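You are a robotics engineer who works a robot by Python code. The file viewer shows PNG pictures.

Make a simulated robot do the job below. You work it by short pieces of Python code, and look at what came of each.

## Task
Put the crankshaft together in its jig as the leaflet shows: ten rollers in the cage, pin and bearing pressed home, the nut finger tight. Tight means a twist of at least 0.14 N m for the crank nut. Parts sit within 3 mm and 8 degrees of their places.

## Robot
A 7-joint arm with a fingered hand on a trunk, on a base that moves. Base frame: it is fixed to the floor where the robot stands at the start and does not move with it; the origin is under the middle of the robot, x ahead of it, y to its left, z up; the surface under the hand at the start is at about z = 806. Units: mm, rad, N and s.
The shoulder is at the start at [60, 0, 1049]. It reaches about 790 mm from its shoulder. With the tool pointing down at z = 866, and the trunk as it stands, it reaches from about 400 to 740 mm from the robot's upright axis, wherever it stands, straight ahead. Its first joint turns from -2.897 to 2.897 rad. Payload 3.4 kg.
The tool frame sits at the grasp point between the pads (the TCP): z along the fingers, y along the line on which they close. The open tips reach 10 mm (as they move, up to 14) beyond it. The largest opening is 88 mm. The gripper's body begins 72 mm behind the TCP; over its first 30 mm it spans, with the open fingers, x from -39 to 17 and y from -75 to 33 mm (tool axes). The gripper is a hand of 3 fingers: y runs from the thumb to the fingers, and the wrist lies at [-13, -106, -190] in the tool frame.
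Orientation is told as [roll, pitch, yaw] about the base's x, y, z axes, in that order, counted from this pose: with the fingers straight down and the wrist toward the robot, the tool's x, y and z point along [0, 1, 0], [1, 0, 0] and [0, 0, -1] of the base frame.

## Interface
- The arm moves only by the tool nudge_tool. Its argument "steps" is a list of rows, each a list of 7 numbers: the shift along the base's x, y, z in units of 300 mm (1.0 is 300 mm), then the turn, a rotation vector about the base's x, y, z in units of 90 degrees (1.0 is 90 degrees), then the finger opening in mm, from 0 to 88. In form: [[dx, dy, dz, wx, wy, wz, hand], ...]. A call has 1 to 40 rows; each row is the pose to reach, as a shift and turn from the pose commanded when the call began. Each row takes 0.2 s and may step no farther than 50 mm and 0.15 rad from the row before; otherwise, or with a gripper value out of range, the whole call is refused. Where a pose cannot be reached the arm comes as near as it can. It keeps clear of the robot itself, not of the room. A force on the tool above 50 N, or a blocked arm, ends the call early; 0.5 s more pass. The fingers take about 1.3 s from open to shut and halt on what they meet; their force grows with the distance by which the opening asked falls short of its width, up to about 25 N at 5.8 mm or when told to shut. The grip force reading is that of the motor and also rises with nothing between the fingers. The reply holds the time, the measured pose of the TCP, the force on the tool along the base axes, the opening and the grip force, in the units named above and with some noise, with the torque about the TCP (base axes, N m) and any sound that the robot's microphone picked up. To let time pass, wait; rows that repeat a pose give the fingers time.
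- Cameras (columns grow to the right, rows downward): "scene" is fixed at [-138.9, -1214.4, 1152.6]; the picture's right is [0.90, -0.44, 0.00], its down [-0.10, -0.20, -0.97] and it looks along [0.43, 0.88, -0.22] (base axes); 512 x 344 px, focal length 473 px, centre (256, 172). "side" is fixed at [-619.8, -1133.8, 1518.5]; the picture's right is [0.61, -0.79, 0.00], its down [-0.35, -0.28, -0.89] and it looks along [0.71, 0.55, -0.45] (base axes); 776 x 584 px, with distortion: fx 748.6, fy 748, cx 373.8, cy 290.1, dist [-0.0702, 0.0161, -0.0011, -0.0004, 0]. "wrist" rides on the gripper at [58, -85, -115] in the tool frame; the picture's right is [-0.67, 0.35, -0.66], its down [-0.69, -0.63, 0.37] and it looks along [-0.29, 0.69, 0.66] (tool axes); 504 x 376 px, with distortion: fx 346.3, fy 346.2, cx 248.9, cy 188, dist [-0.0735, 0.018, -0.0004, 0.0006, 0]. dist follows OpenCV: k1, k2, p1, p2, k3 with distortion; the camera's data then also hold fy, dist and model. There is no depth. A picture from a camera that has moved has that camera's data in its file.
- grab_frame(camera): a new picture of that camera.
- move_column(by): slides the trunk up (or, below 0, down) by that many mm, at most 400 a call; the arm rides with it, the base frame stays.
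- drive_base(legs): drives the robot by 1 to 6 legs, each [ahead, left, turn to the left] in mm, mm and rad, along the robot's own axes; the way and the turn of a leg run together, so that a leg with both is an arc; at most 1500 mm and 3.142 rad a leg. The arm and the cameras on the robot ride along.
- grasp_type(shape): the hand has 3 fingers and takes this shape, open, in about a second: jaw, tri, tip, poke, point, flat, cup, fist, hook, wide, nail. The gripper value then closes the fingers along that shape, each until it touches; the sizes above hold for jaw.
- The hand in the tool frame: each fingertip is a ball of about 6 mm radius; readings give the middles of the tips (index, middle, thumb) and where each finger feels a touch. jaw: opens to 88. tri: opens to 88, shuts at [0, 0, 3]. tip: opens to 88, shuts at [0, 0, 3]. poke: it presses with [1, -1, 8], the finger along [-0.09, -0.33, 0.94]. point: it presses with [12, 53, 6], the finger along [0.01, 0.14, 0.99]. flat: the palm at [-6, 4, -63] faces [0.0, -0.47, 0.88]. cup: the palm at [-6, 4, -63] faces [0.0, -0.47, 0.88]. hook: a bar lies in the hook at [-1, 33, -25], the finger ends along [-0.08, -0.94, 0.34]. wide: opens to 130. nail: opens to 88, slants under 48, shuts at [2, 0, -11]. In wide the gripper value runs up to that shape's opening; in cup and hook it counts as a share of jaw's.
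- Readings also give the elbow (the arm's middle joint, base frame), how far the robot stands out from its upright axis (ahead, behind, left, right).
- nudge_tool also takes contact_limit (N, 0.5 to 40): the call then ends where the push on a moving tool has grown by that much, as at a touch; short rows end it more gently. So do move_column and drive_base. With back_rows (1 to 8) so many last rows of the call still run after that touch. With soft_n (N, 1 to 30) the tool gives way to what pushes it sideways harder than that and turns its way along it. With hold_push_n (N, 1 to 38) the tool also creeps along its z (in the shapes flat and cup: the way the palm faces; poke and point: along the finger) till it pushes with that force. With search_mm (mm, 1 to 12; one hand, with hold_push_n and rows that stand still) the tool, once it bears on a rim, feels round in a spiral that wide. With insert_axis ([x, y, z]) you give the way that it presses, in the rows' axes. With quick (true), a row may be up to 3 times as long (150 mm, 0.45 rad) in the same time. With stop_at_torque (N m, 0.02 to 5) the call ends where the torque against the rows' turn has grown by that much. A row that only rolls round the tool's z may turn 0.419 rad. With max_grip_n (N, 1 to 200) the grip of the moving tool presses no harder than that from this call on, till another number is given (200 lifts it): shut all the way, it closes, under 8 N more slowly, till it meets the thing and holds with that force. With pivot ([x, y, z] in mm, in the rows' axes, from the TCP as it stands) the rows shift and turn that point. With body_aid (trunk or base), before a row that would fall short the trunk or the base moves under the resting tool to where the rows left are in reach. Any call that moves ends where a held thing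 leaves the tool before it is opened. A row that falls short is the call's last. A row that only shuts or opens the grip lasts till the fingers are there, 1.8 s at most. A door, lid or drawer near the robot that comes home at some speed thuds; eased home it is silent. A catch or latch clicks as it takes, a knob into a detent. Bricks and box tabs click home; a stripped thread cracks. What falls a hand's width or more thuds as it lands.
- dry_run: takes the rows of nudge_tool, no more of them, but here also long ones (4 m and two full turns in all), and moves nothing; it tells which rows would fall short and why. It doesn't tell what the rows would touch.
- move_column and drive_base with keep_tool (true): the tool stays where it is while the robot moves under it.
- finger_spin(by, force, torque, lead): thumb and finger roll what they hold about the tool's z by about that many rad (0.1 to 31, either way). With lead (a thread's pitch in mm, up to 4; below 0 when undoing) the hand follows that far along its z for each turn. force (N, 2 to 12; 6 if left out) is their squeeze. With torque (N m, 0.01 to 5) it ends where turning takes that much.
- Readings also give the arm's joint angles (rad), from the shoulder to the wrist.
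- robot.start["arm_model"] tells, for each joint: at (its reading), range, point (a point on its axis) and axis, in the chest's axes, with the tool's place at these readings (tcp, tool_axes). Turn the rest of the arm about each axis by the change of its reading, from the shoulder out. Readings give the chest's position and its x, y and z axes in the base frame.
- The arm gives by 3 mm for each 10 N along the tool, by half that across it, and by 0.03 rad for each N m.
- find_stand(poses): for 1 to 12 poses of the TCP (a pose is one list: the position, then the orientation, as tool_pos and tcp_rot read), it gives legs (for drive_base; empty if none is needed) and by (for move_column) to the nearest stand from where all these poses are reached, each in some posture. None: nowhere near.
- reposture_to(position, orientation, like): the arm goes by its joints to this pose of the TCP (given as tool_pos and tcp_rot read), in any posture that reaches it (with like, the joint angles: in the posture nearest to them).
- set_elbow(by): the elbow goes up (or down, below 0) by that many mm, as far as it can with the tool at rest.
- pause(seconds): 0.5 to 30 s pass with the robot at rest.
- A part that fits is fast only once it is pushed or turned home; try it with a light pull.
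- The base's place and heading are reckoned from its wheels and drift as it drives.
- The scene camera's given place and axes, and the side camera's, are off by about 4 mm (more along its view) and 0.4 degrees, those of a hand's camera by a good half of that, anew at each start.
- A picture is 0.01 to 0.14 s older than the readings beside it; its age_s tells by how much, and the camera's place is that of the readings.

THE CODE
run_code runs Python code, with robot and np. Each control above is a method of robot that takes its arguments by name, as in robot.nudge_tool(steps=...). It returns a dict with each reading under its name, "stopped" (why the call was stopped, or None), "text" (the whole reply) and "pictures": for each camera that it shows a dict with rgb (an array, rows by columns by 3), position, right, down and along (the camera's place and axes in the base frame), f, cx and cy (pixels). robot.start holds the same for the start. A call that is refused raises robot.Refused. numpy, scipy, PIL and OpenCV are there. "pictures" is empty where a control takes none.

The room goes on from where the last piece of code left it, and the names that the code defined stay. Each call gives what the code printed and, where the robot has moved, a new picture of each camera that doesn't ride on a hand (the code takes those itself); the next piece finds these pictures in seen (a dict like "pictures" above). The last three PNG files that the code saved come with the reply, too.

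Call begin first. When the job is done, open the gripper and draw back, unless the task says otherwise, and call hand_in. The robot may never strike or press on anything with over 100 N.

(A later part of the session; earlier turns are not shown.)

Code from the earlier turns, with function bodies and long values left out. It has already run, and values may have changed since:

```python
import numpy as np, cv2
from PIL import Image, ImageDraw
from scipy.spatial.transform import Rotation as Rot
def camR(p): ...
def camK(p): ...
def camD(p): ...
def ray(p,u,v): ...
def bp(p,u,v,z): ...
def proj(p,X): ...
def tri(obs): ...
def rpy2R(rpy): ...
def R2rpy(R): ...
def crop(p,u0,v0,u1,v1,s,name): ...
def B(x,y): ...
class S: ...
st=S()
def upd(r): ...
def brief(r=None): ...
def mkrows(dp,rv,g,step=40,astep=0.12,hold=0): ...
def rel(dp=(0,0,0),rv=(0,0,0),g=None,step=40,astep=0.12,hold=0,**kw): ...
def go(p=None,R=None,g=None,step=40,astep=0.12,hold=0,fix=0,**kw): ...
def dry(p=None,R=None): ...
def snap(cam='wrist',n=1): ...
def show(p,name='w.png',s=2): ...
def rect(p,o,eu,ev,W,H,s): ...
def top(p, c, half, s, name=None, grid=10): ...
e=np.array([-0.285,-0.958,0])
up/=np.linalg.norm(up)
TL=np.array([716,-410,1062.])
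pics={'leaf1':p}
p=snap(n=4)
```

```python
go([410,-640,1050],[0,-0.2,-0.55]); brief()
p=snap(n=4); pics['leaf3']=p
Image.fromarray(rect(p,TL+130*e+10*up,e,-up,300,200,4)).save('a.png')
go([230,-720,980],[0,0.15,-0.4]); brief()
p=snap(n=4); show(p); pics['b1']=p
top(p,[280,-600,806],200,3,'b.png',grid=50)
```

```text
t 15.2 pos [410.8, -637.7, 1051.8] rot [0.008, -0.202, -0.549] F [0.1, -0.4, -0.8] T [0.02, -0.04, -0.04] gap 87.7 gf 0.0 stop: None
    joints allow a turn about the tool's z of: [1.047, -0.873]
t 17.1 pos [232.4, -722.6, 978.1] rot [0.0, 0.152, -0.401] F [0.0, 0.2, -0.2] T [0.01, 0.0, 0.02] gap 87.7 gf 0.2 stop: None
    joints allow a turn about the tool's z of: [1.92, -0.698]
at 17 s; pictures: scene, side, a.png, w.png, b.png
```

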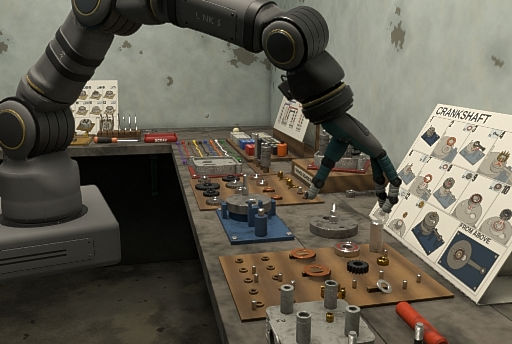

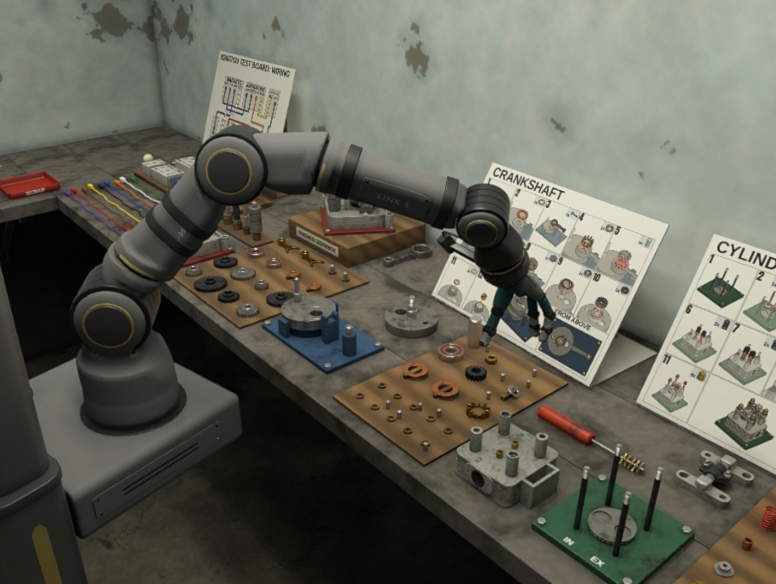

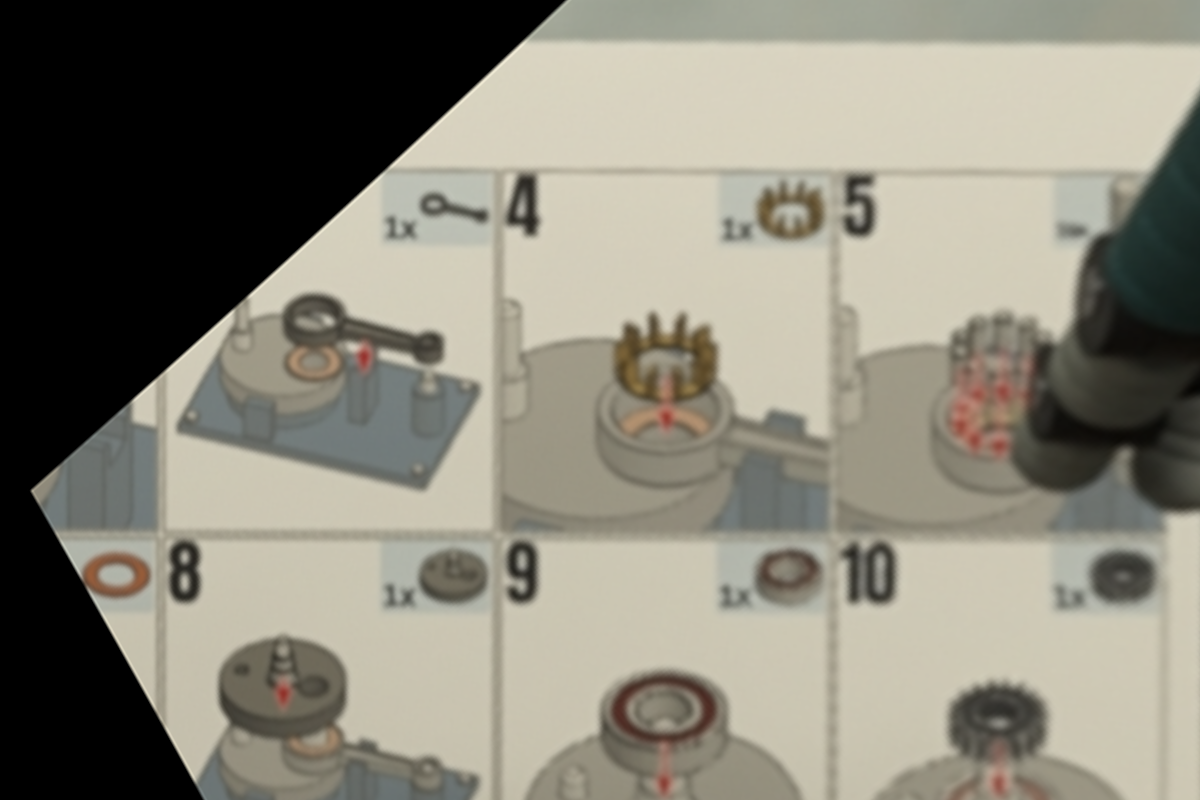

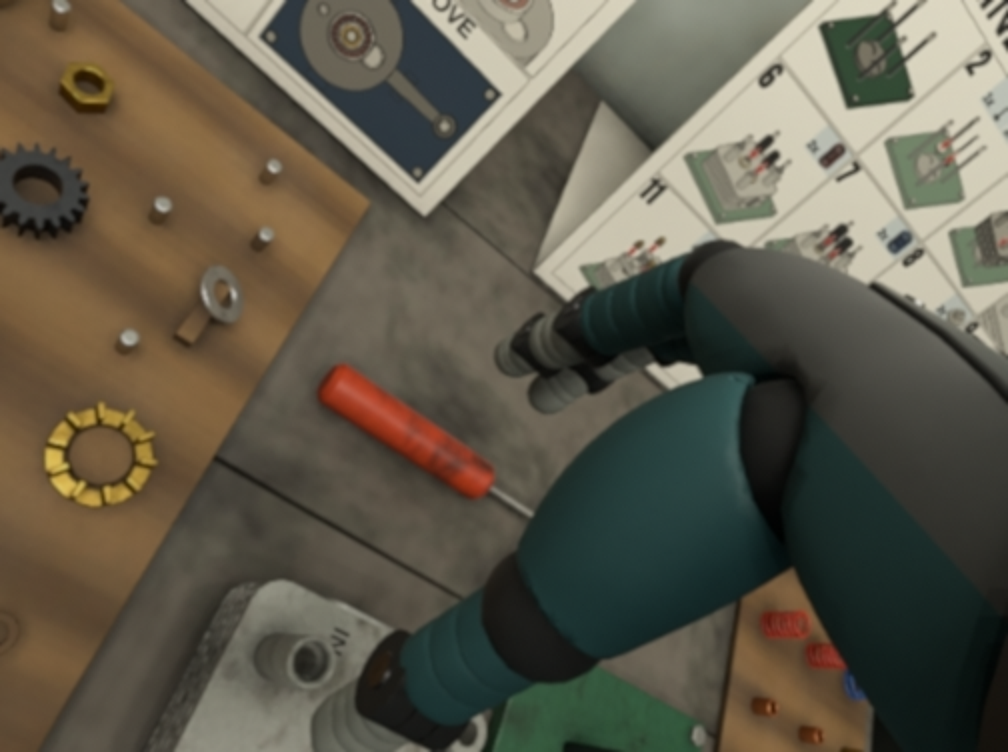

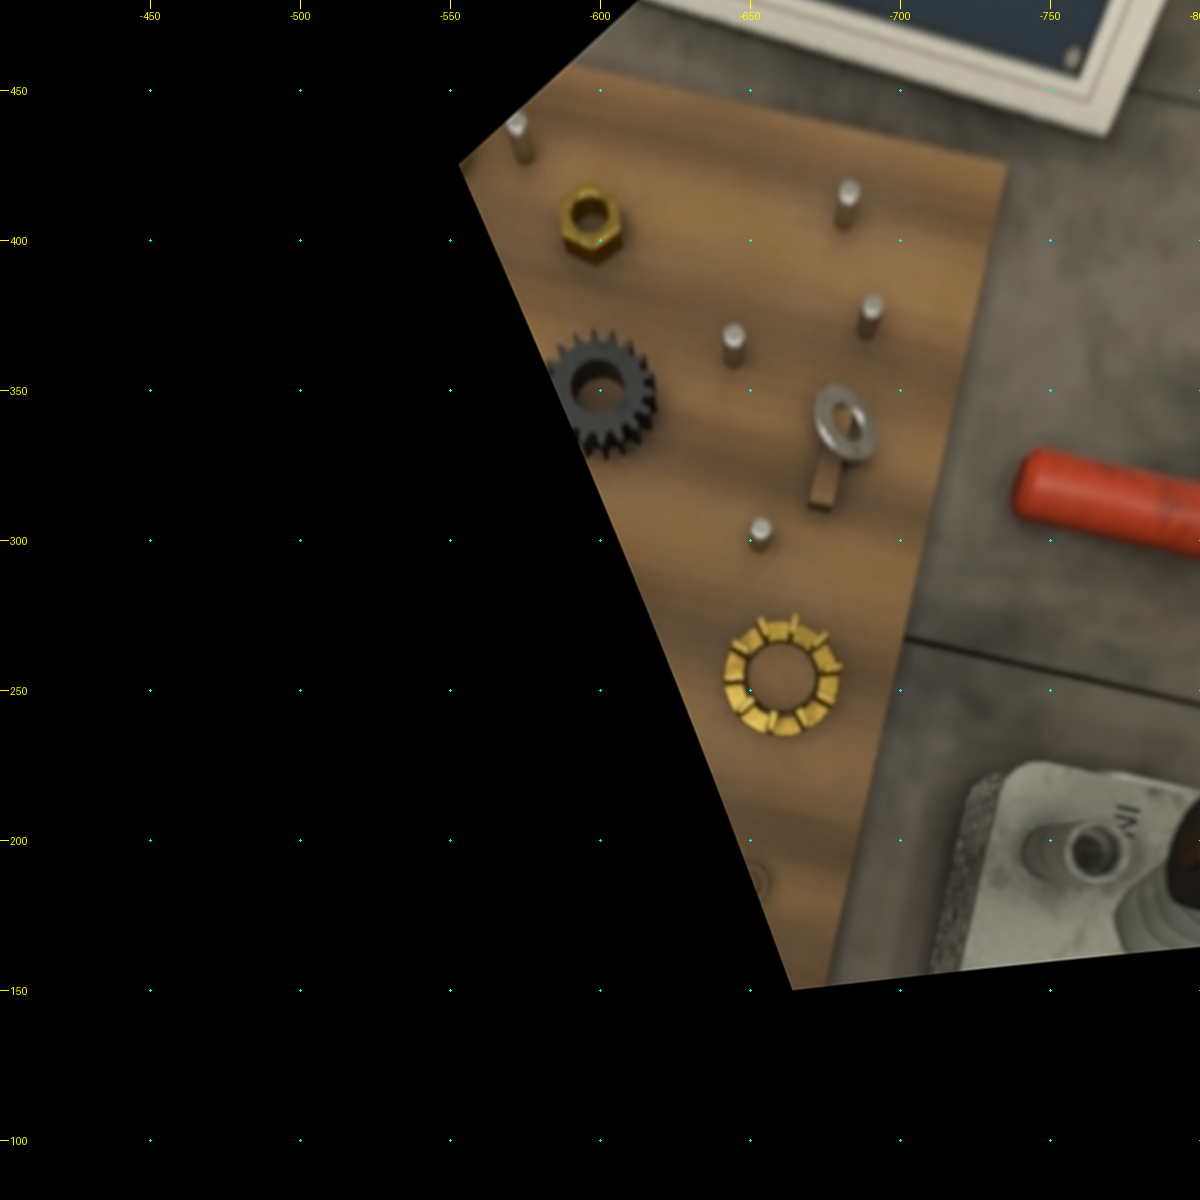

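```python
print(dry([160,-620,960],[0,0.3,-0.4]))
go([160,-620,960],[0,0.3,-0.4]); brief()
p=snap(n=4); show(p); pics['b2']=p
top(p,[280,-600,806],200,3,'b.png',grid=50)
```

```text
every row is in reach
fingertips at the last pose, as now bent (base frame): [[204.0, -634.0, 945.0], [199.0, -647.0, 944.0], [115.0, -602.0, 976.0]]
t 18.6 pos [164.1, -619.2, 962.2] rot [-0.007, 0.295, -0.402] F [-0.4, 0.2, -0.4] T [-0.02, -0.02, 0.0] gap 87.7 gf 0.1 stop: None
    joints allow a turn about the tool's z of: [2.618, -1.745]
at 19 s; pictures: scene, side, w.png, b.png
```

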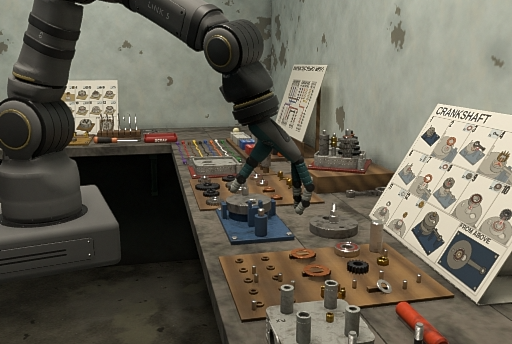

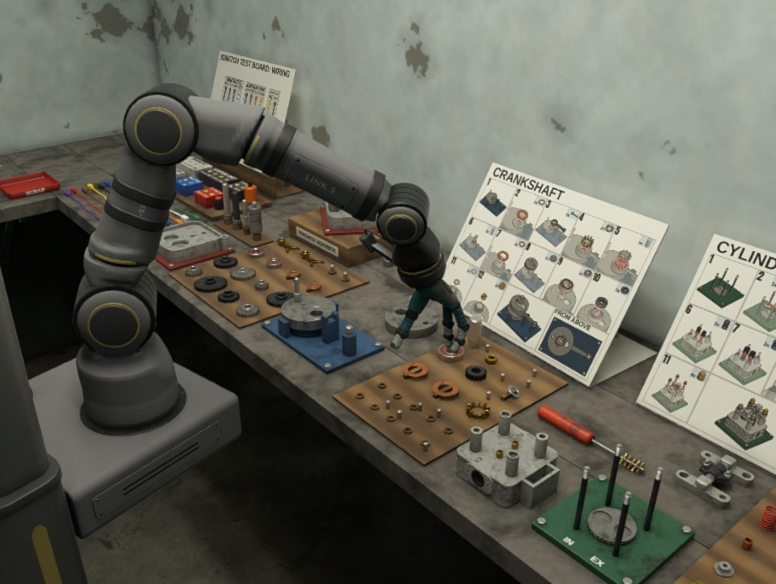

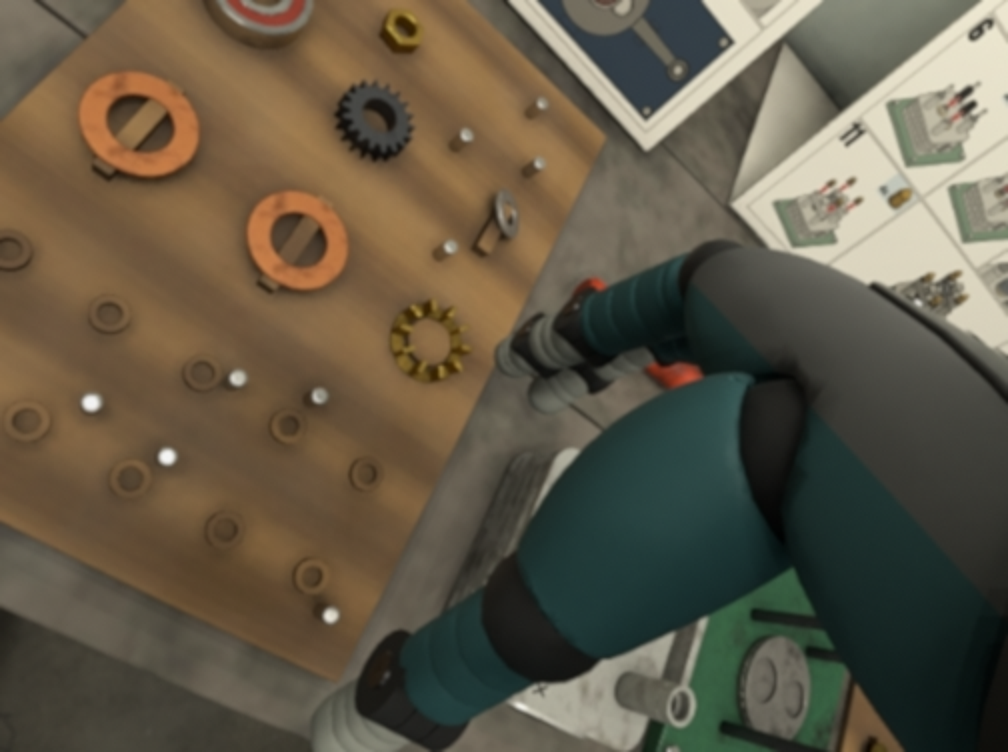

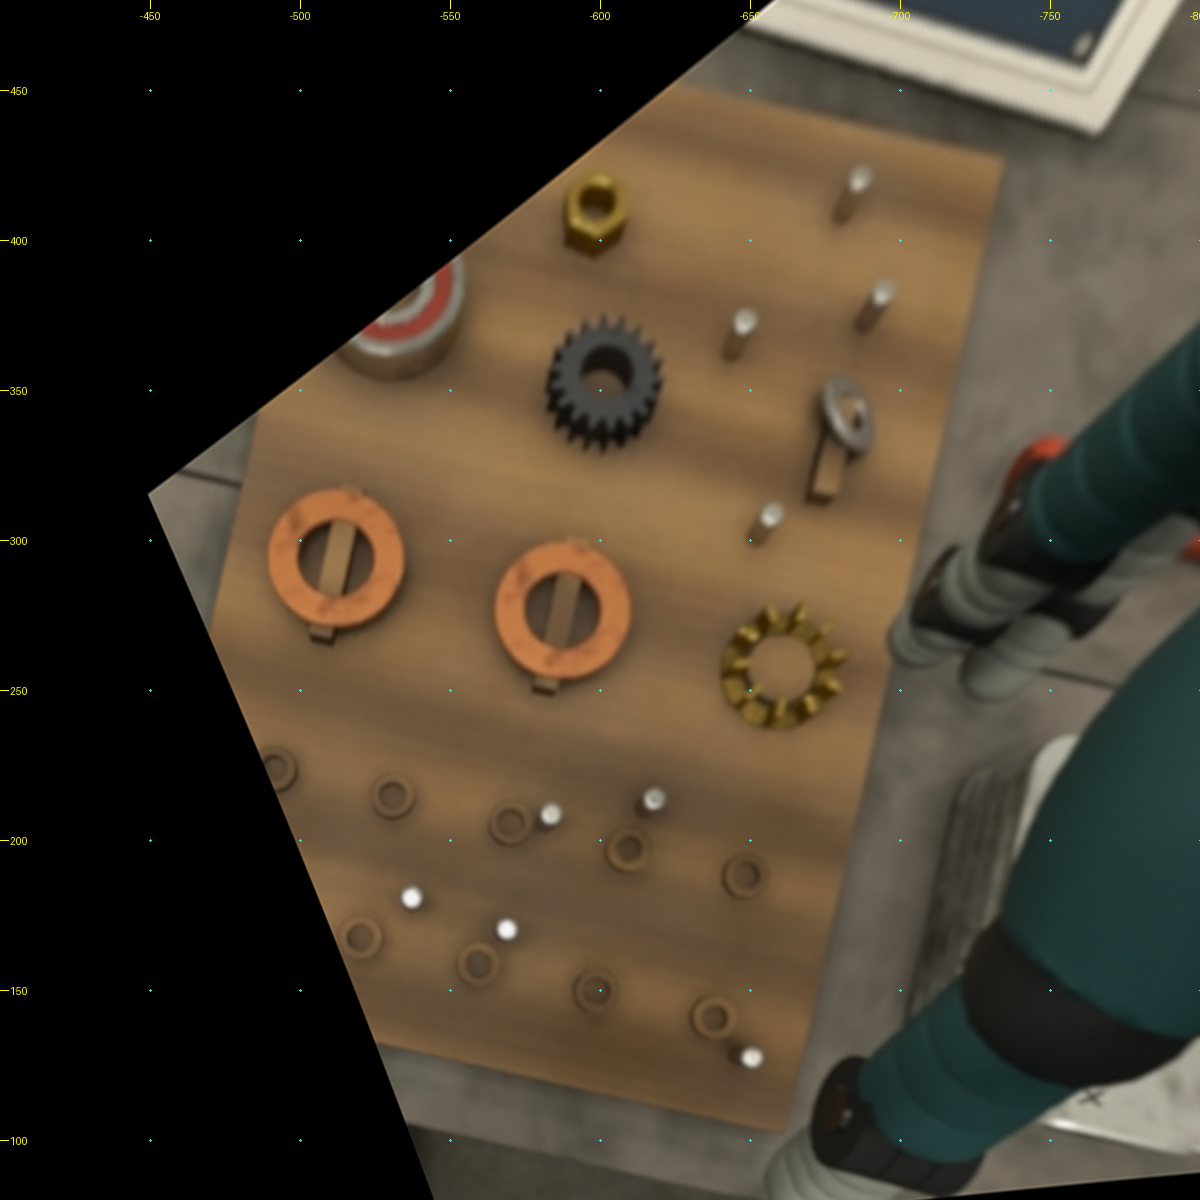

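```python
print(dry([250,-370,960],[0,0.15,-0.3]))
go([250,-370,960],[0,0.15,-0.3]); brief()
p=snap(n=4); show(p); pics['j1']=p
top(p,[290,-310,846],120,5,'b.png',grid=20)
```

```text
every row is in reach
fingertips at the last pose, as now bent (base frame): [[293.0, -380.0, 950.0], [290.0, -394.0, 949.0], [198.0, -357.0, 966.0]]
t 21.3 pos [245.9, -369.5, 958.5] rot [0.005, 0.152, -0.295] F [-0.7, 0.6, -0.1] T [0.02, 0.01, -0.01] gap 87.7 gf 0.0 stop: None
    joints allow a turn about the tool's z of: [2.793, 0.0]
at 21 s; pictures: scene, side, w.png, b.png
```

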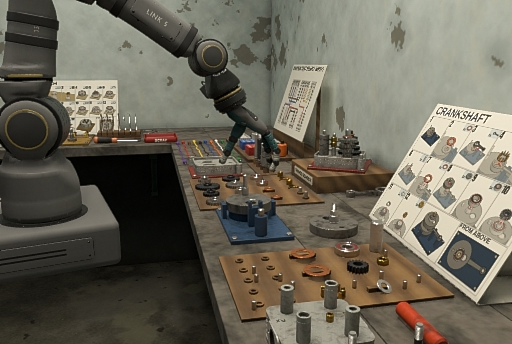

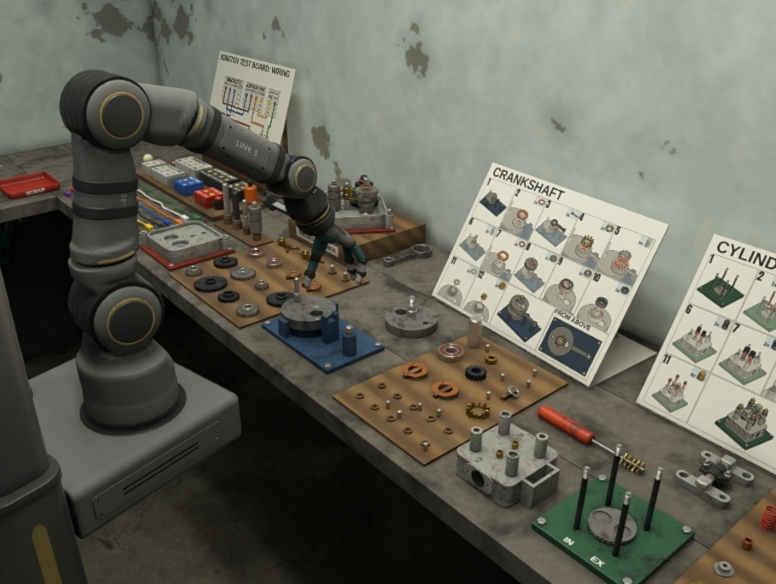

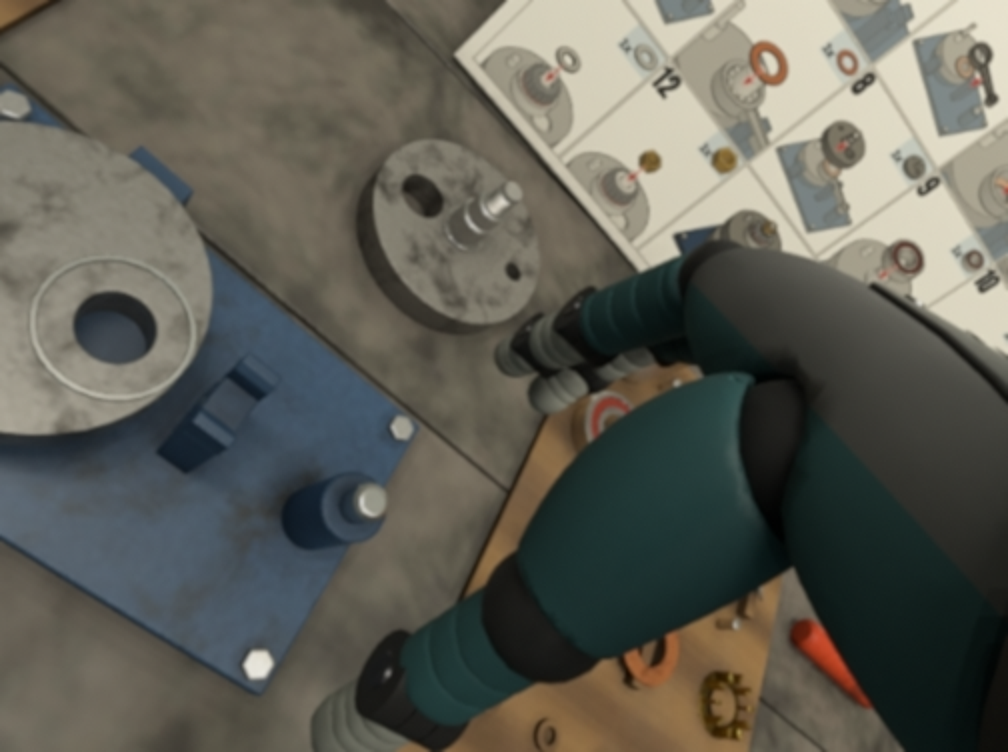

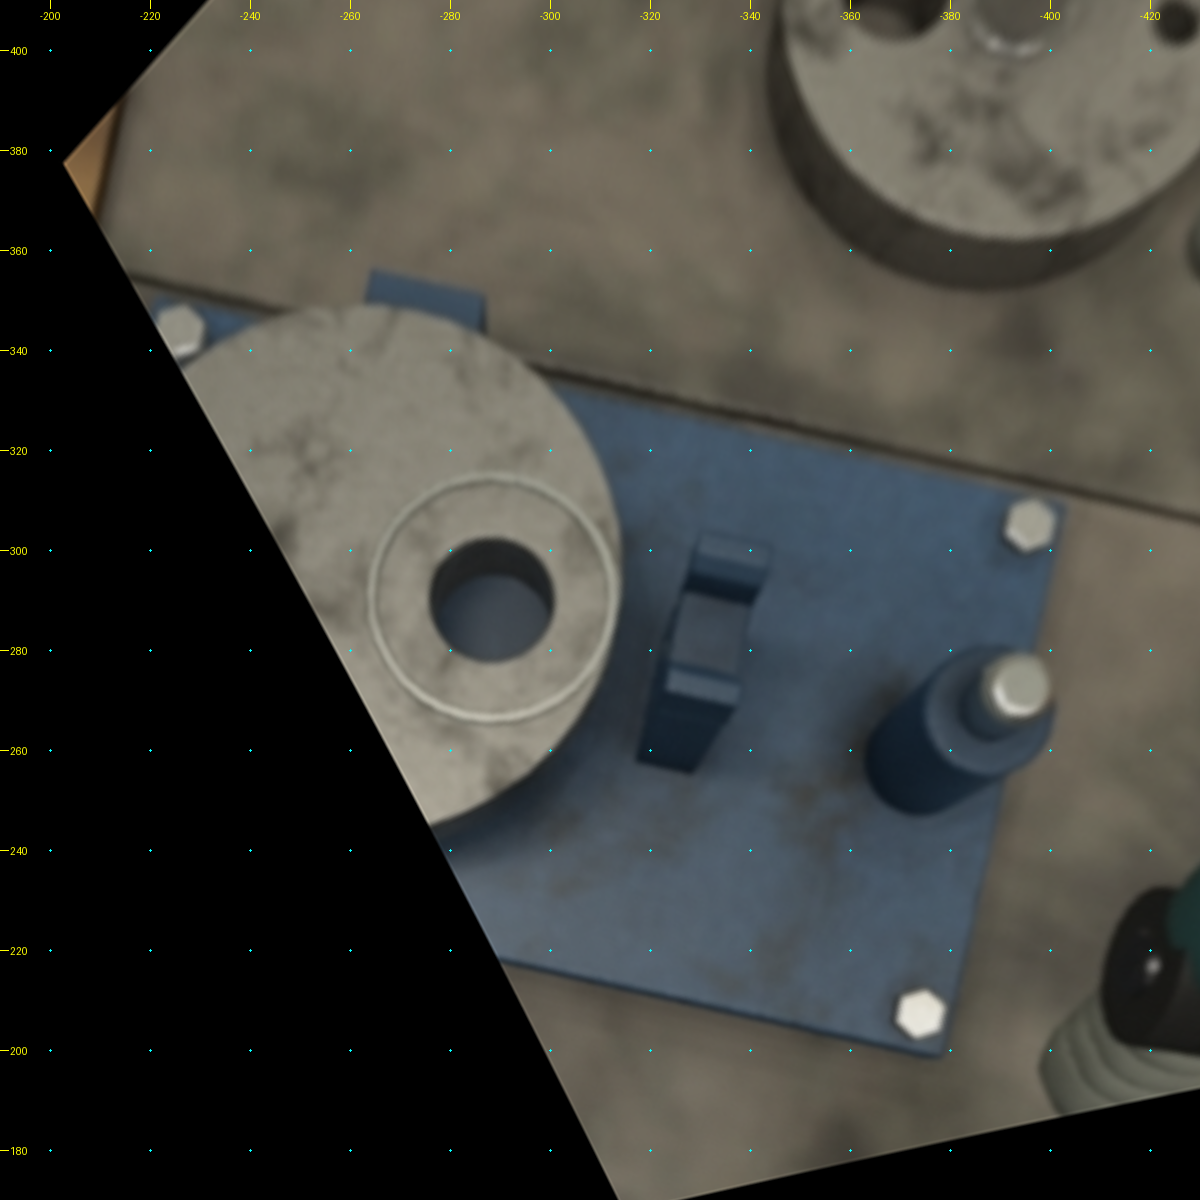

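```python
go([280,-330,980],[0,0,-0.2]); 
ims=[]
for sh in ['tip','nail','tri']:
    upd(robot.grasp_type(shape=sh)); st.grip=88
    print(sh,st.r['finger_gap'],st.r['fingertips'])
    for g in [60,44,30,16,7,0]:
        rel(g=g,hold=1); print(' ',g,st.r['finger_gap'],st.r['grip_force'],st.r['fingertips'])
        if g in(44,7):
            p=snap(n=2); ims.append(p['rgb'].copy()); pics['%s%d'%(sh,g)]=p
    rel(g=88,hold=1)
Image.fromarray(np.vstack([np.hstack(ims[0::2]),np.hstack(ims[1::2])])).save('a.png')
```

```text
tip 87.7 [[0.8, 49.5, 2.4], [-7.2, -1.9, -38.3], [-0.2, -49.7, 1.3]]
  60 60.3 0.1 [[0.8, 36.1, 3.0], [-7.2, -2.4, -39.9], [0.2, -36.3, 3.1]]
  44 42.0 0.1 [[0.1, 26.7, 2.7], [-7.2, -2.4, -39.9], [0.2, -28.4, 3.4]]
  30 28.1 0.0 [[-0.1, 20.3, 4.4], [-7.2, -2.4, -39.9], [-0.5, -20.4, 1.9]]
  16 12.7 0.1 [[0.3, 13.1, 4.7], [-7.2, -2.4, -39.9], [-0.6, -14.5, 3.1]]
  7 5.5 0.0 [[1.1, 7.9, 2.8], [-7.2, -2.4, -39.9], [0.4, -8.4, 2.0]]
  0 0.1 24.6 [[6.1, -19.3, -7.9], [-6.8, -0.7, -43.7], [-4.3, 11.0, -4.8]]
nail 81.4 [[-0.8, 48.9, 2.5], [-8.5, -2.5, -40.0], [-0.1, -49.9, 1.0]]
  60 55.8 0.1 [[0.2, 29.7, -5.8], [-6.9, -2.8, -38.9], [0.1, -31.4, -7.1]]
  44 44.7 0.0 [[-0.1, 28.2, -10.8], [-7.1, -3.4, -39.3], [0.4, -27.4, -11.5]]
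  30 30.3 0.0 [[1.8, 20.9, -10.7], [-6.5, -2.8, -39.7], [0.6, -22.3, -10.8]]
  16 15.0 0.1 [[1.7, 11.4, -11.5], [-7.3, -3.1, -40.1], [2.1, -13.1, -11.6]]
  7 5.9 0.0 [[2.2, 9.8, -10.0], [-8.0, -2.5, -39.8], [2.0, -10.2, -10.8]]
  0 0.2 25.2 [[4.4, 2.7, -10.8], [-6.6, -2.9, -44.3], [2.3, -4.1, -12.4]]
tri 85.1 [[7.0, 49.0, 1.9], [-6.6, 45.2, 3.0], [0.1, -50.2, 1.1]]
  60 61.9 0.1 [[6.9, 36.4, 3.0], [-7.5, 35.9, 4.1], [0.6, -36.1, 3.5]]
  44 42.8 0.0 [[8.2, 27.3, 3.2], [-7.9, 28.1, 2.8], [0.2, -27.9, 2.5]]
  30 28.5 0.1 [[6.7, 20.7, 3.1], [-8.6, 20.9, 3.6], [0.1, -20.7, 4.0]]
  16 17.0 0.1 [[6.8, 13.0, 2.9], [-7.9, 14.6, 3.5], [-0.4, -13.2, 1.7]]
  7 7.0 0.1 [[7.0, 8.8, 2.6], [-6.4, 10.3, 3.1], [0.0, -10.2, 2.6]]
  0 0.2 24.7 [[6.3, -0.7, 2.0], [-8.8, 1.3, 1.6], [0.2, 0.5, 0.2]]
at 60 s; pictures: scene, side, a.png
```

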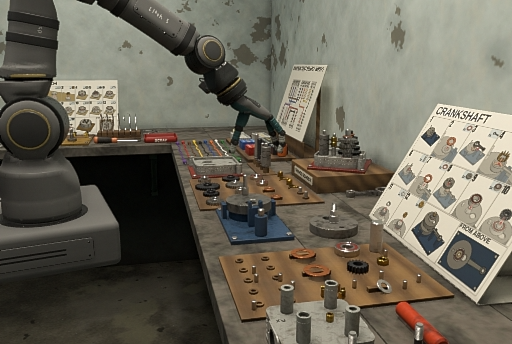

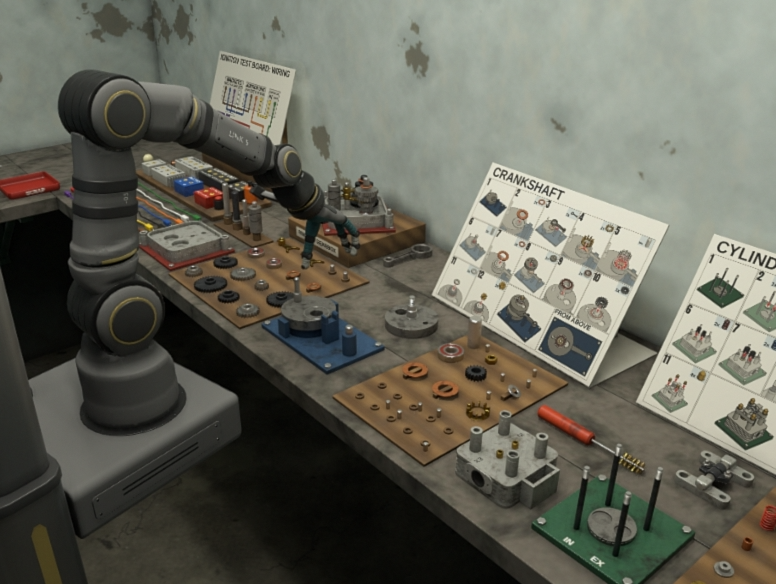

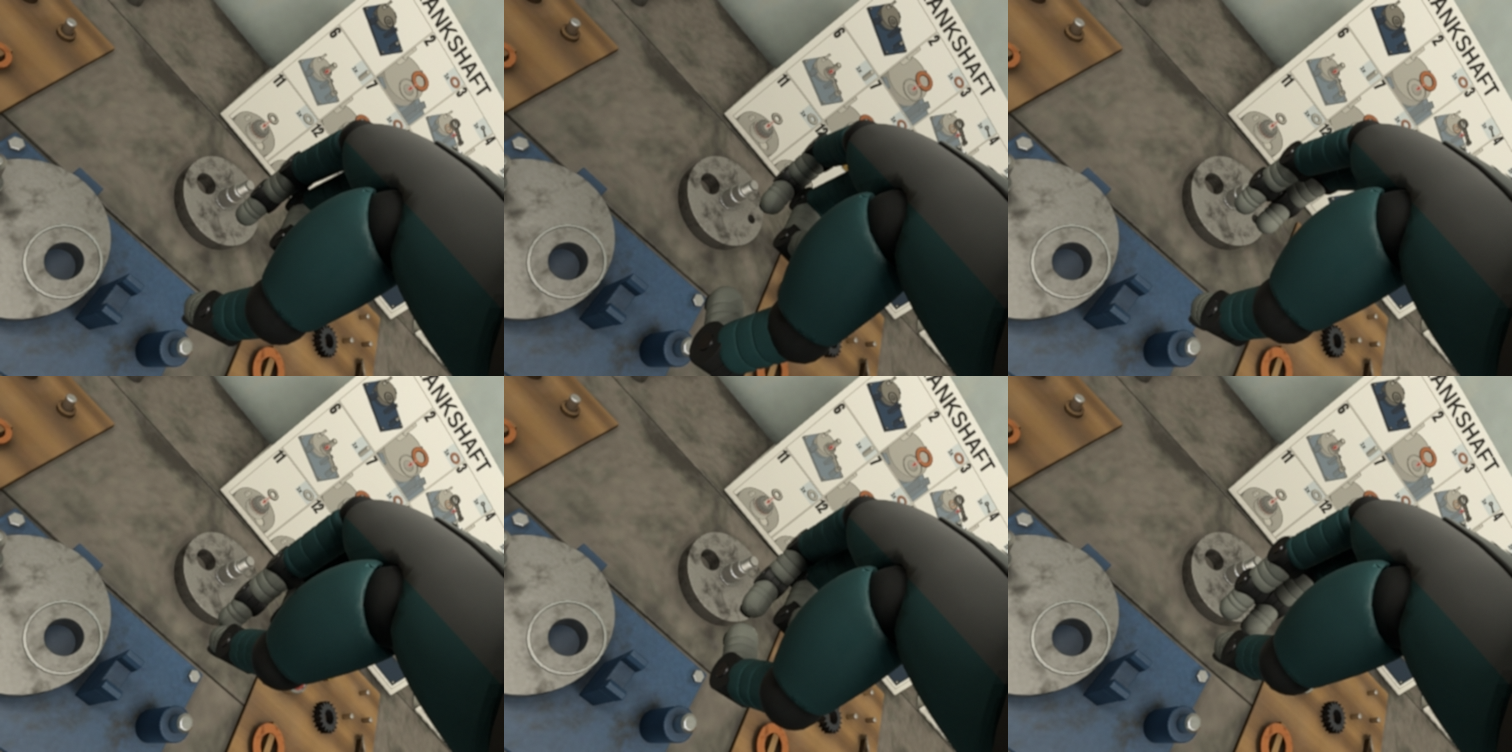

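```python
ims=[]
for k in ['tip7','nail7','nail44']:
    p=pics[k]; im=Image.fromarray(p['rgb'][170:370,170:300]).resize((520,800),Image.BICUBIC); d=ImageDraw.Draw(im)
    for t in p['tips']:
        q=proj(p,p['tp']+p['tR']@np.array(t))[0]; u=(q[0]+.5-170)*4; v=(q[1]+.5-170)*4
        dist=np.linalg.norm(p['tp']+p['tR']@np.array(t)-p['position']); rr=6*346/dist*4
        d.ellipse([u-rr,v-rr,u+rr,v+rr],outline=(255,0,0))
    ims.append(np.array(im))
Image.fromarray(np.hstack(ims)).save('a.png')
# nominal hand-eye from the readings
L=[]
for k,p in pics.items():
    if 'tp' in p: L.append(np.r_[p['tR'].T@(p['position']-p['tp']),Rot.from_matrix(p['tR'].T@camR(p).T).as_rotvec()])
L=np.array(L); print(L.mean(0),L.std(0))
```

```text
[  58.07913919  -85.92133549 -113.98663708   -0.72490211    0.81848538
    2.28364247] [0.56264657 0.70049391 0.58174886 0.00150733 0.00136441 0.00142499]
at 60 s; pictures: a.png
```

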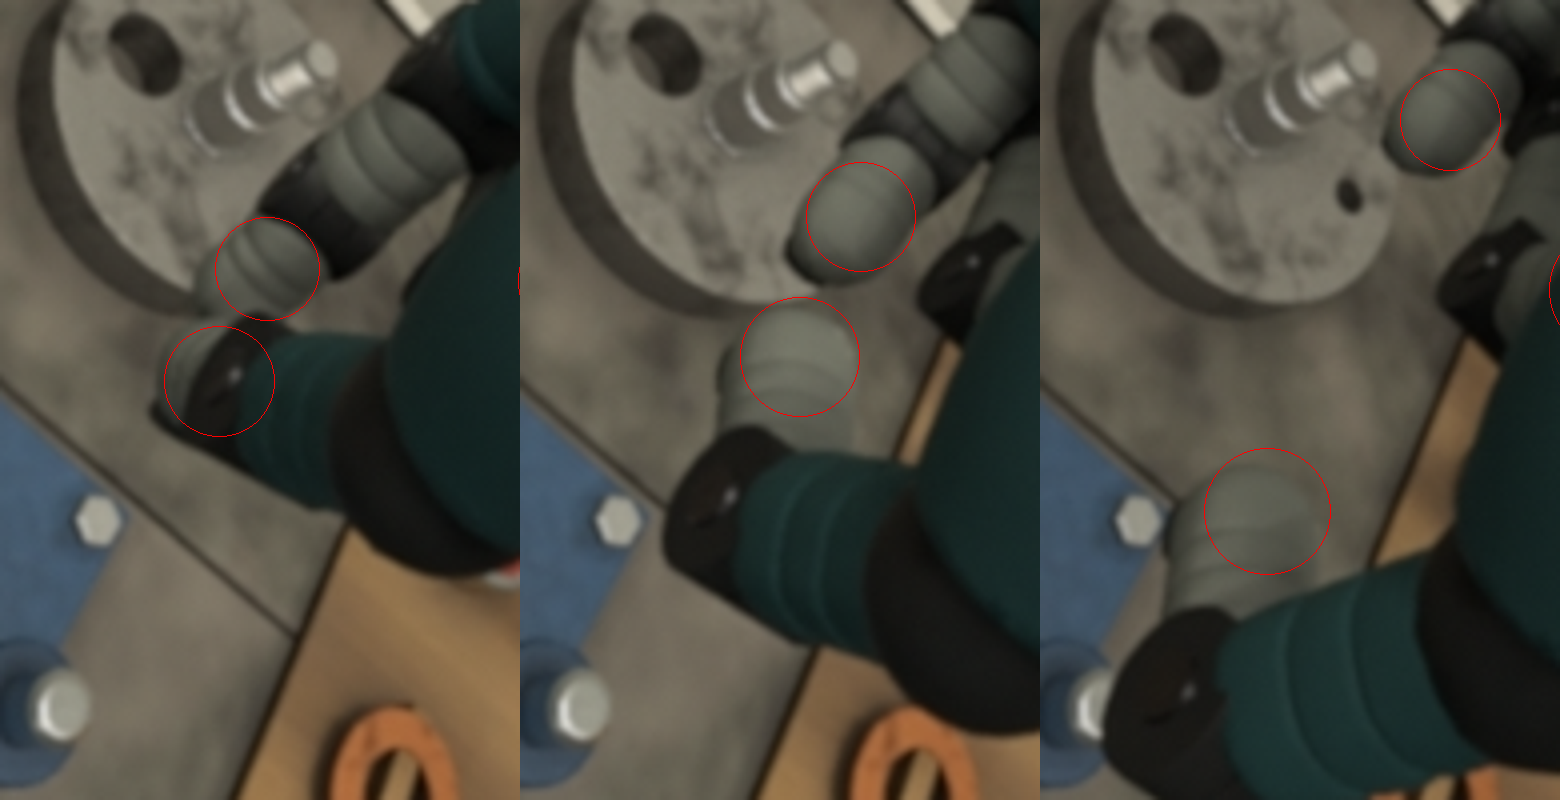

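```python
np.set_printoptions(precision=3,suppress=True,linewidth=150)
for k,p in pics.items():
    if 'tp' in p: print(k,p['tp'],p['position'],p['tR'].T@(p['position']-p['tp']),Rot.from_matrix(p['tR'].T@camR(p).T).as_rotvec())
upd(robot.grasp_type(shape='jaw')); st.grip=88
for i in range(8):
    rel([0,0,0] if i<3 else [1,0,0]); p=snap(); print(st.p,st.r['tcp_rot'],p['position'],p['along'],st.r['joint angles'],st.r['chest position'])
```

```text
leaf1 [ 403.3 -481.1 1058.8] [ 354.5 -389.8 1173. ] [  57.675  -85.855 -114.286] [-0.726  0.818  2.287]
o1 [ 418.6 -299.8 1022.2] [ 372.1 -207.2 1137. ] [  58.715  -85.379 -114.8  ] [-0.727  0.816  2.285]
o2 [ 258.2 -465.3 1059. ] [ 193.8 -384.5 1171.7] [  57.737  -85.91  -112.531] [-0.726  0.817  2.281]
leaf2 [ 384.9 -716.6 1027.9] [ 343.5 -622.5 1142.4] [  58.148  -84.303 -114.851] [-0.726  0.82   2.284]
leaf3 [ 410.8 -637.7 1051.8] [ 350.5 -532.6 1146.5] [  59.1    -85.123 -113.629] [-0.725  0.815  2.286]
b1 [ 232.4 -722.6  978.1] [ 192.1 -642.1 1103.5] [  58.383  -86.723 -113.578] [-0.727  0.818  2.284]
b2 [ 164.1 -619.2  962.2] [ 142.4 -544.7 1095.2] [  59.278  -85.665 -113.392] [-0.724  0.82   2.283]
j1 [ 245.9 -369.5  958.5] [ 198.7 -294.9 1083.9] [  58.223  -85.067 -113.542] [-0.727  0.818  2.282]
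tip44 [ 283.7 -331.1  978.4] [ 211.1 -256.7 1092.6] [  57.635  -86.511 -114.201] [-0.723  0.819  2.283]
tip7 [ 283.6 -331.1  978.4] [ 211.1 -256.7 1092.6] [  57.655  -86.414 -114.201] [-0.723  0.819  2.283]
nail44 [ 283.6 -331.1  978.4] [ 211.1 -256.7 1092.6] [  57.655  -86.414 -114.201] [-0.723  0.819  2.283]
nail7 [ 283.7 -331.1  978.4] [ 211.1 -256.7 1092.6] [  57.635  -86.511 -114.201] [-0.723  0.819  2.283]
tri44 [ 283.7 -331.1  978.4] [ 211.1 -256.7 1092.6] [  57.635  -86.511 -114.201] [-0.723  0.819  2.283]
tri7 [ 283.7 -331.1  978.4] [ 211.1 -256.7 1092.6] [  57.635  -86.511 -114.201] [-0.723  0.819  2.283]
[ 283.7 -331.1  978.4] [-0.003, 0.002, -0.206] [ 211.1 -256.7 1092.6] [ 0.621 -0.421 -0.661] [0.182, -0.016, 0.161, 2.162, -0.304, 0.375, 0.433] [-192.6, -317.4, 1048.9]
[ 283.7 -331.1  978.4] [-0.003, 0.002, -0.206] [ 211.1 -256.7 1092.6] [ 0.621 -0.421 -0.661] [0.182, -0.016, 0.161, 2.162, -0.304, 0.375, 0.433] [-192.6, -317.4, 1048.9]
[ 283.7 -331.1  978.4] [-0.003, 0.002, -0.206] [ 211.1 -256.7 1092.6] [ 0.621 -0.421 -0.661] [0.182, -0.016, 0.161, 2.162, -0.304, 0.375, 0.433] [-192.6, -317.4, 1048.9]
[ 282.8 -331.7  979.5] [-0.003, 0.002, -0.206] [ 210.2 -256.9 1092.5] [ 0.62  -0.42  -0.663] [0.182, -0.017, 0.161, 2.162, -0.302, 0.377, 0.433] [-192.6, -317.4, 1048.9]
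[ 283.7 -331.2  979.2] [-0.003, 0.002, -0.206] [ 211.1 -256.9 1093.8] [ 0.62  -0.422 -0.662] [0.182, -0.019, 0.161, 2.159, -0.295, 0.382, 0.424] [-192.6, -317.4, 1048.9]
[ 284.2 -331.   979.1] [-0.003, 0.002, -0.206] [ 211.5 -256.7 1093.6] [ 0.62  -0.422 -0.662] [0.182, -0.017, 0.161, 2.159, -0.297, 0.38, 0.426] [-192.6, -317.4, 1048.9]
[ 283.9 -332.5  981. ] [-0.003, 0.002, -0.206] [ 211.7 -257.  1095.1] [ 0.621 -0.421 -0.661] [0.182, -0.017, 0.161, 2.155, -0.295, 0.384, 0.426] [-192.6, -317.4, 1048.9]
[ 284.  -332.4  981.2] [-0.003, 0.002, -0.206] [ 211.8 -257.  1095.2] [ 0.621 -0.421 -0.661] [0.182, -0.017, 0.161, 2.154, -0.295, 0.384, 0.426] [-192.6, -317.4, 1048.9]
at 65 s; pictures: scene, side
```

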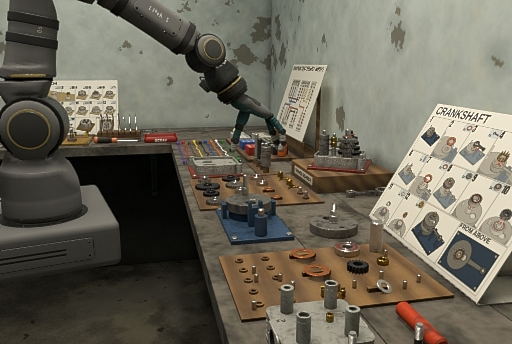

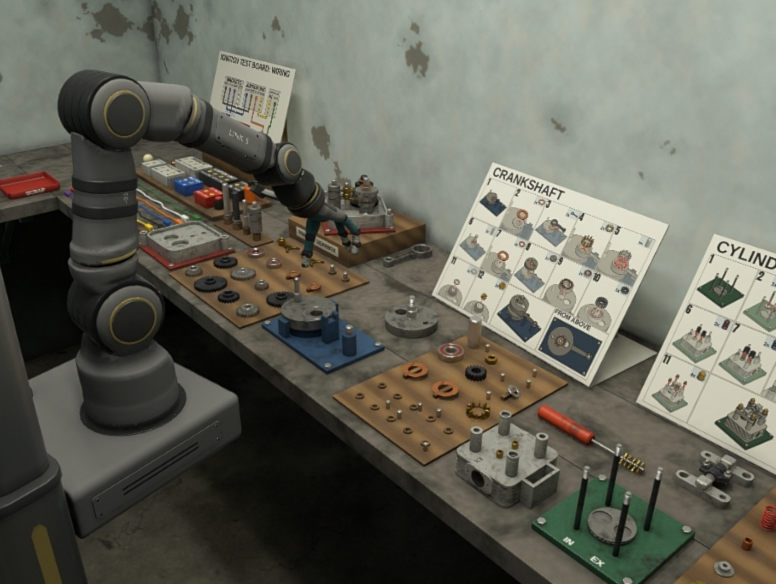

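```python
CAMT=np.array([58.2,-85.6,-113.9]); CAMR=Rot.from_rotvec([-0.7255,0.818,2.284]).as_matrix()
def lookpose(X,rpy,uv,d):
    R=rpy2R(rpy); dirc=np.array([(uv[0]-248.9)/346.3,(uv[1]-188)/346.2,1]); dirc/=np.linalg.norm(dirc)
    cam=np.array(X,float)-R@CAMR@dirc*d
    return cam-R@CAMT
HOLE=np.array([290,-288,846.])
cal=[]
plan=[([0,0,-0.2],(150,200),215),([0,0,-0.7],(120,220),215),([0,0,-1.1],(130,200),215),([0,0.25,-0.7],(170,120),230),([0,0.25,-0.2],(100,120),230),([0,0.2,0.3],(140,200),215),([0,0,0.3],(120,240),210),([0,0,0.8],(150,200),215),([-0.2,0,0.4],(200,130),260),([0.2,0,-0.2],(150,180),250),([0,0,-0.2],(200,110),290),([0,0,-0.2],(110,260),200)]
for rpy,uv,d in plan:
    print(rpy,lookpose(HOLE,rpy,uv,d))
```

```text
[0, 0, -0.2] [ 251.105 -314.695  909.897]
[0, 0, -0.7] [ 253.016 -306.929  920.482]
[0, 0, -1.1] [ 240.272 -283.242  914.678]
[0, 0.25, -0.7] [ 204.3   -292.439  912.215]
[0, 0.25, -0.2] [ 238.318 -366.057  924.228]
[0, 0.2, 0.3] [ 285.92  -329.093  916.971]
[0, 0, 0.3] [ 293.45  -319.566  919.111]
[0, 0, 0.8] [ 291.448 -335.153  909.897]
[-0.2, 0, 0.4] [ 203.288 -352.71   914.302]
[0.2, 0, -0.2] [ 219.186 -330.878  924.234]
[0, 0, -0.2] [ 148.157 -308.199  920.063]
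[0, 0, -0.2] [ 292.392 -318.326  914.301]
at 65 s; pictures: none, as the robot has not moved
```

```python
for rpy,uv,d in plan:
    t=lookpose(HOLE,rpy,uv,d+15)
    tx=dry(t,rpy)
    if not tx.startswith('every'): print('skip',rpy,tx[:150]); continue
    go(t,rpy,hold=2); p=snap(n=3); cal.append(p); print(rpy,t,st.p,st.r['tcp_rot'],st.r['stopped'],st.r['joint angles'])
ims=[p['rgb'] for p in cal]+[np.zeros_like(cal[0]['rgb'])]*12
Image.fromarray(np.vstack([np.hstack(ims[i*3:i*3+3]) for i in range(4)])).save('a.png')
```

```text
[0, 0, -0.2] [ 243.345 -311.392  922.301] [ 242.1 -311.6  918.1] [-0.001, 0.0, -0.198] None [0.187, -0.023, 0.234, 2.396, -0.806, 0.199, 0.997]
[0, 0, -0.7] [ 248.484 -301.297  933.625] [ 249.2 -299.8  937.1] [0.007, 0.002, -0.695] None [0.098, 0.045, 0.346, 2.25, -0.944, 0.658, 1.66]
[0, 0, -1.1] [ 237.713 -275.746  927.416] [ 239.7 -276.2  928.7] [0.002, -0.003, -1.096] None [-0.023, 0.195, 0.394, 2.108, -0.887, 1.019, 2.058]
[0, 0.25, -0.7] [ 198.424 -287.524  925.112] [ 197.5 -288.4  924.4] [-0.006, 0.253, -0.705] None [0.138, -0.031, 0.33, 2.304, -0.485, 0.681, 1.248]
[0, 0.25, -0.2] [ 232.202 -366.718  937.908] [ 232.3 -368.8  936.3] [-0.002, 0.249, -0.199] None [0.3, 0.038, 0.133, 2.182, -0.035, 0.529, 0.056]
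[0, 0.2, 0.3] [ 280.352 -329.344  930.897] [ 280.4 -328.1  932.2] [-0.002, 0.204, 0.294] None [0.347, 0.208, 0.246, 2.004, 0.237, 0.539, -0.592]
[0, 0, 0.3] [ 286.627 -319.656  932.469] [ 287.6 -319.3  932.4] [0.0, -0.003, 0.306] None [0.531, 0.145, 0.401, 2.157, 0.703, 0.332, -1.065]
[0, 0, 0.8] [ 284.476 -339.898  922.301] [ 284.8 -337.   922.5] [0.001, 0.001, 0.797] None [0.689, 0.319, 0.44, 1.983, 0.721, 0.677, -1.614]
[-0.2, 0, 0.4] [ 191.946 -354.133  924.016] [ 193.7 -356.3  923.4] [-0.2, -0.001, 0.401] None [0.733, -0.215, 0.452, 2.559, 1.206, 0.365, -1.796]
[0.2, 0, -0.2] [ 210.314 -330.406  936.32 ] [ 205.9 -329.3  937.8] [0.199, -0.002, -0.2] None [0.808, -0.255, 0.597, 2.539, 1.131, 0.318, -0.92]
skip [0, 0, -0.2] would fall short: row 1, 2 (row 1: joint 4 at its end (1 is at the shoulder); short by 30.0 mm and 0.087 rad; the last pose is in reach with the trunk
[0, 0, -0.2] [ 287.146 -315.047  927.966] [ 287.1 -316.7  928. ] [0.003, 0.0, -0.203] None [2.047, -0.229, 2.018, 2.208, 0.291, 0.208, -0.014]
at 82 s; pictures: scene, side, a.png
```

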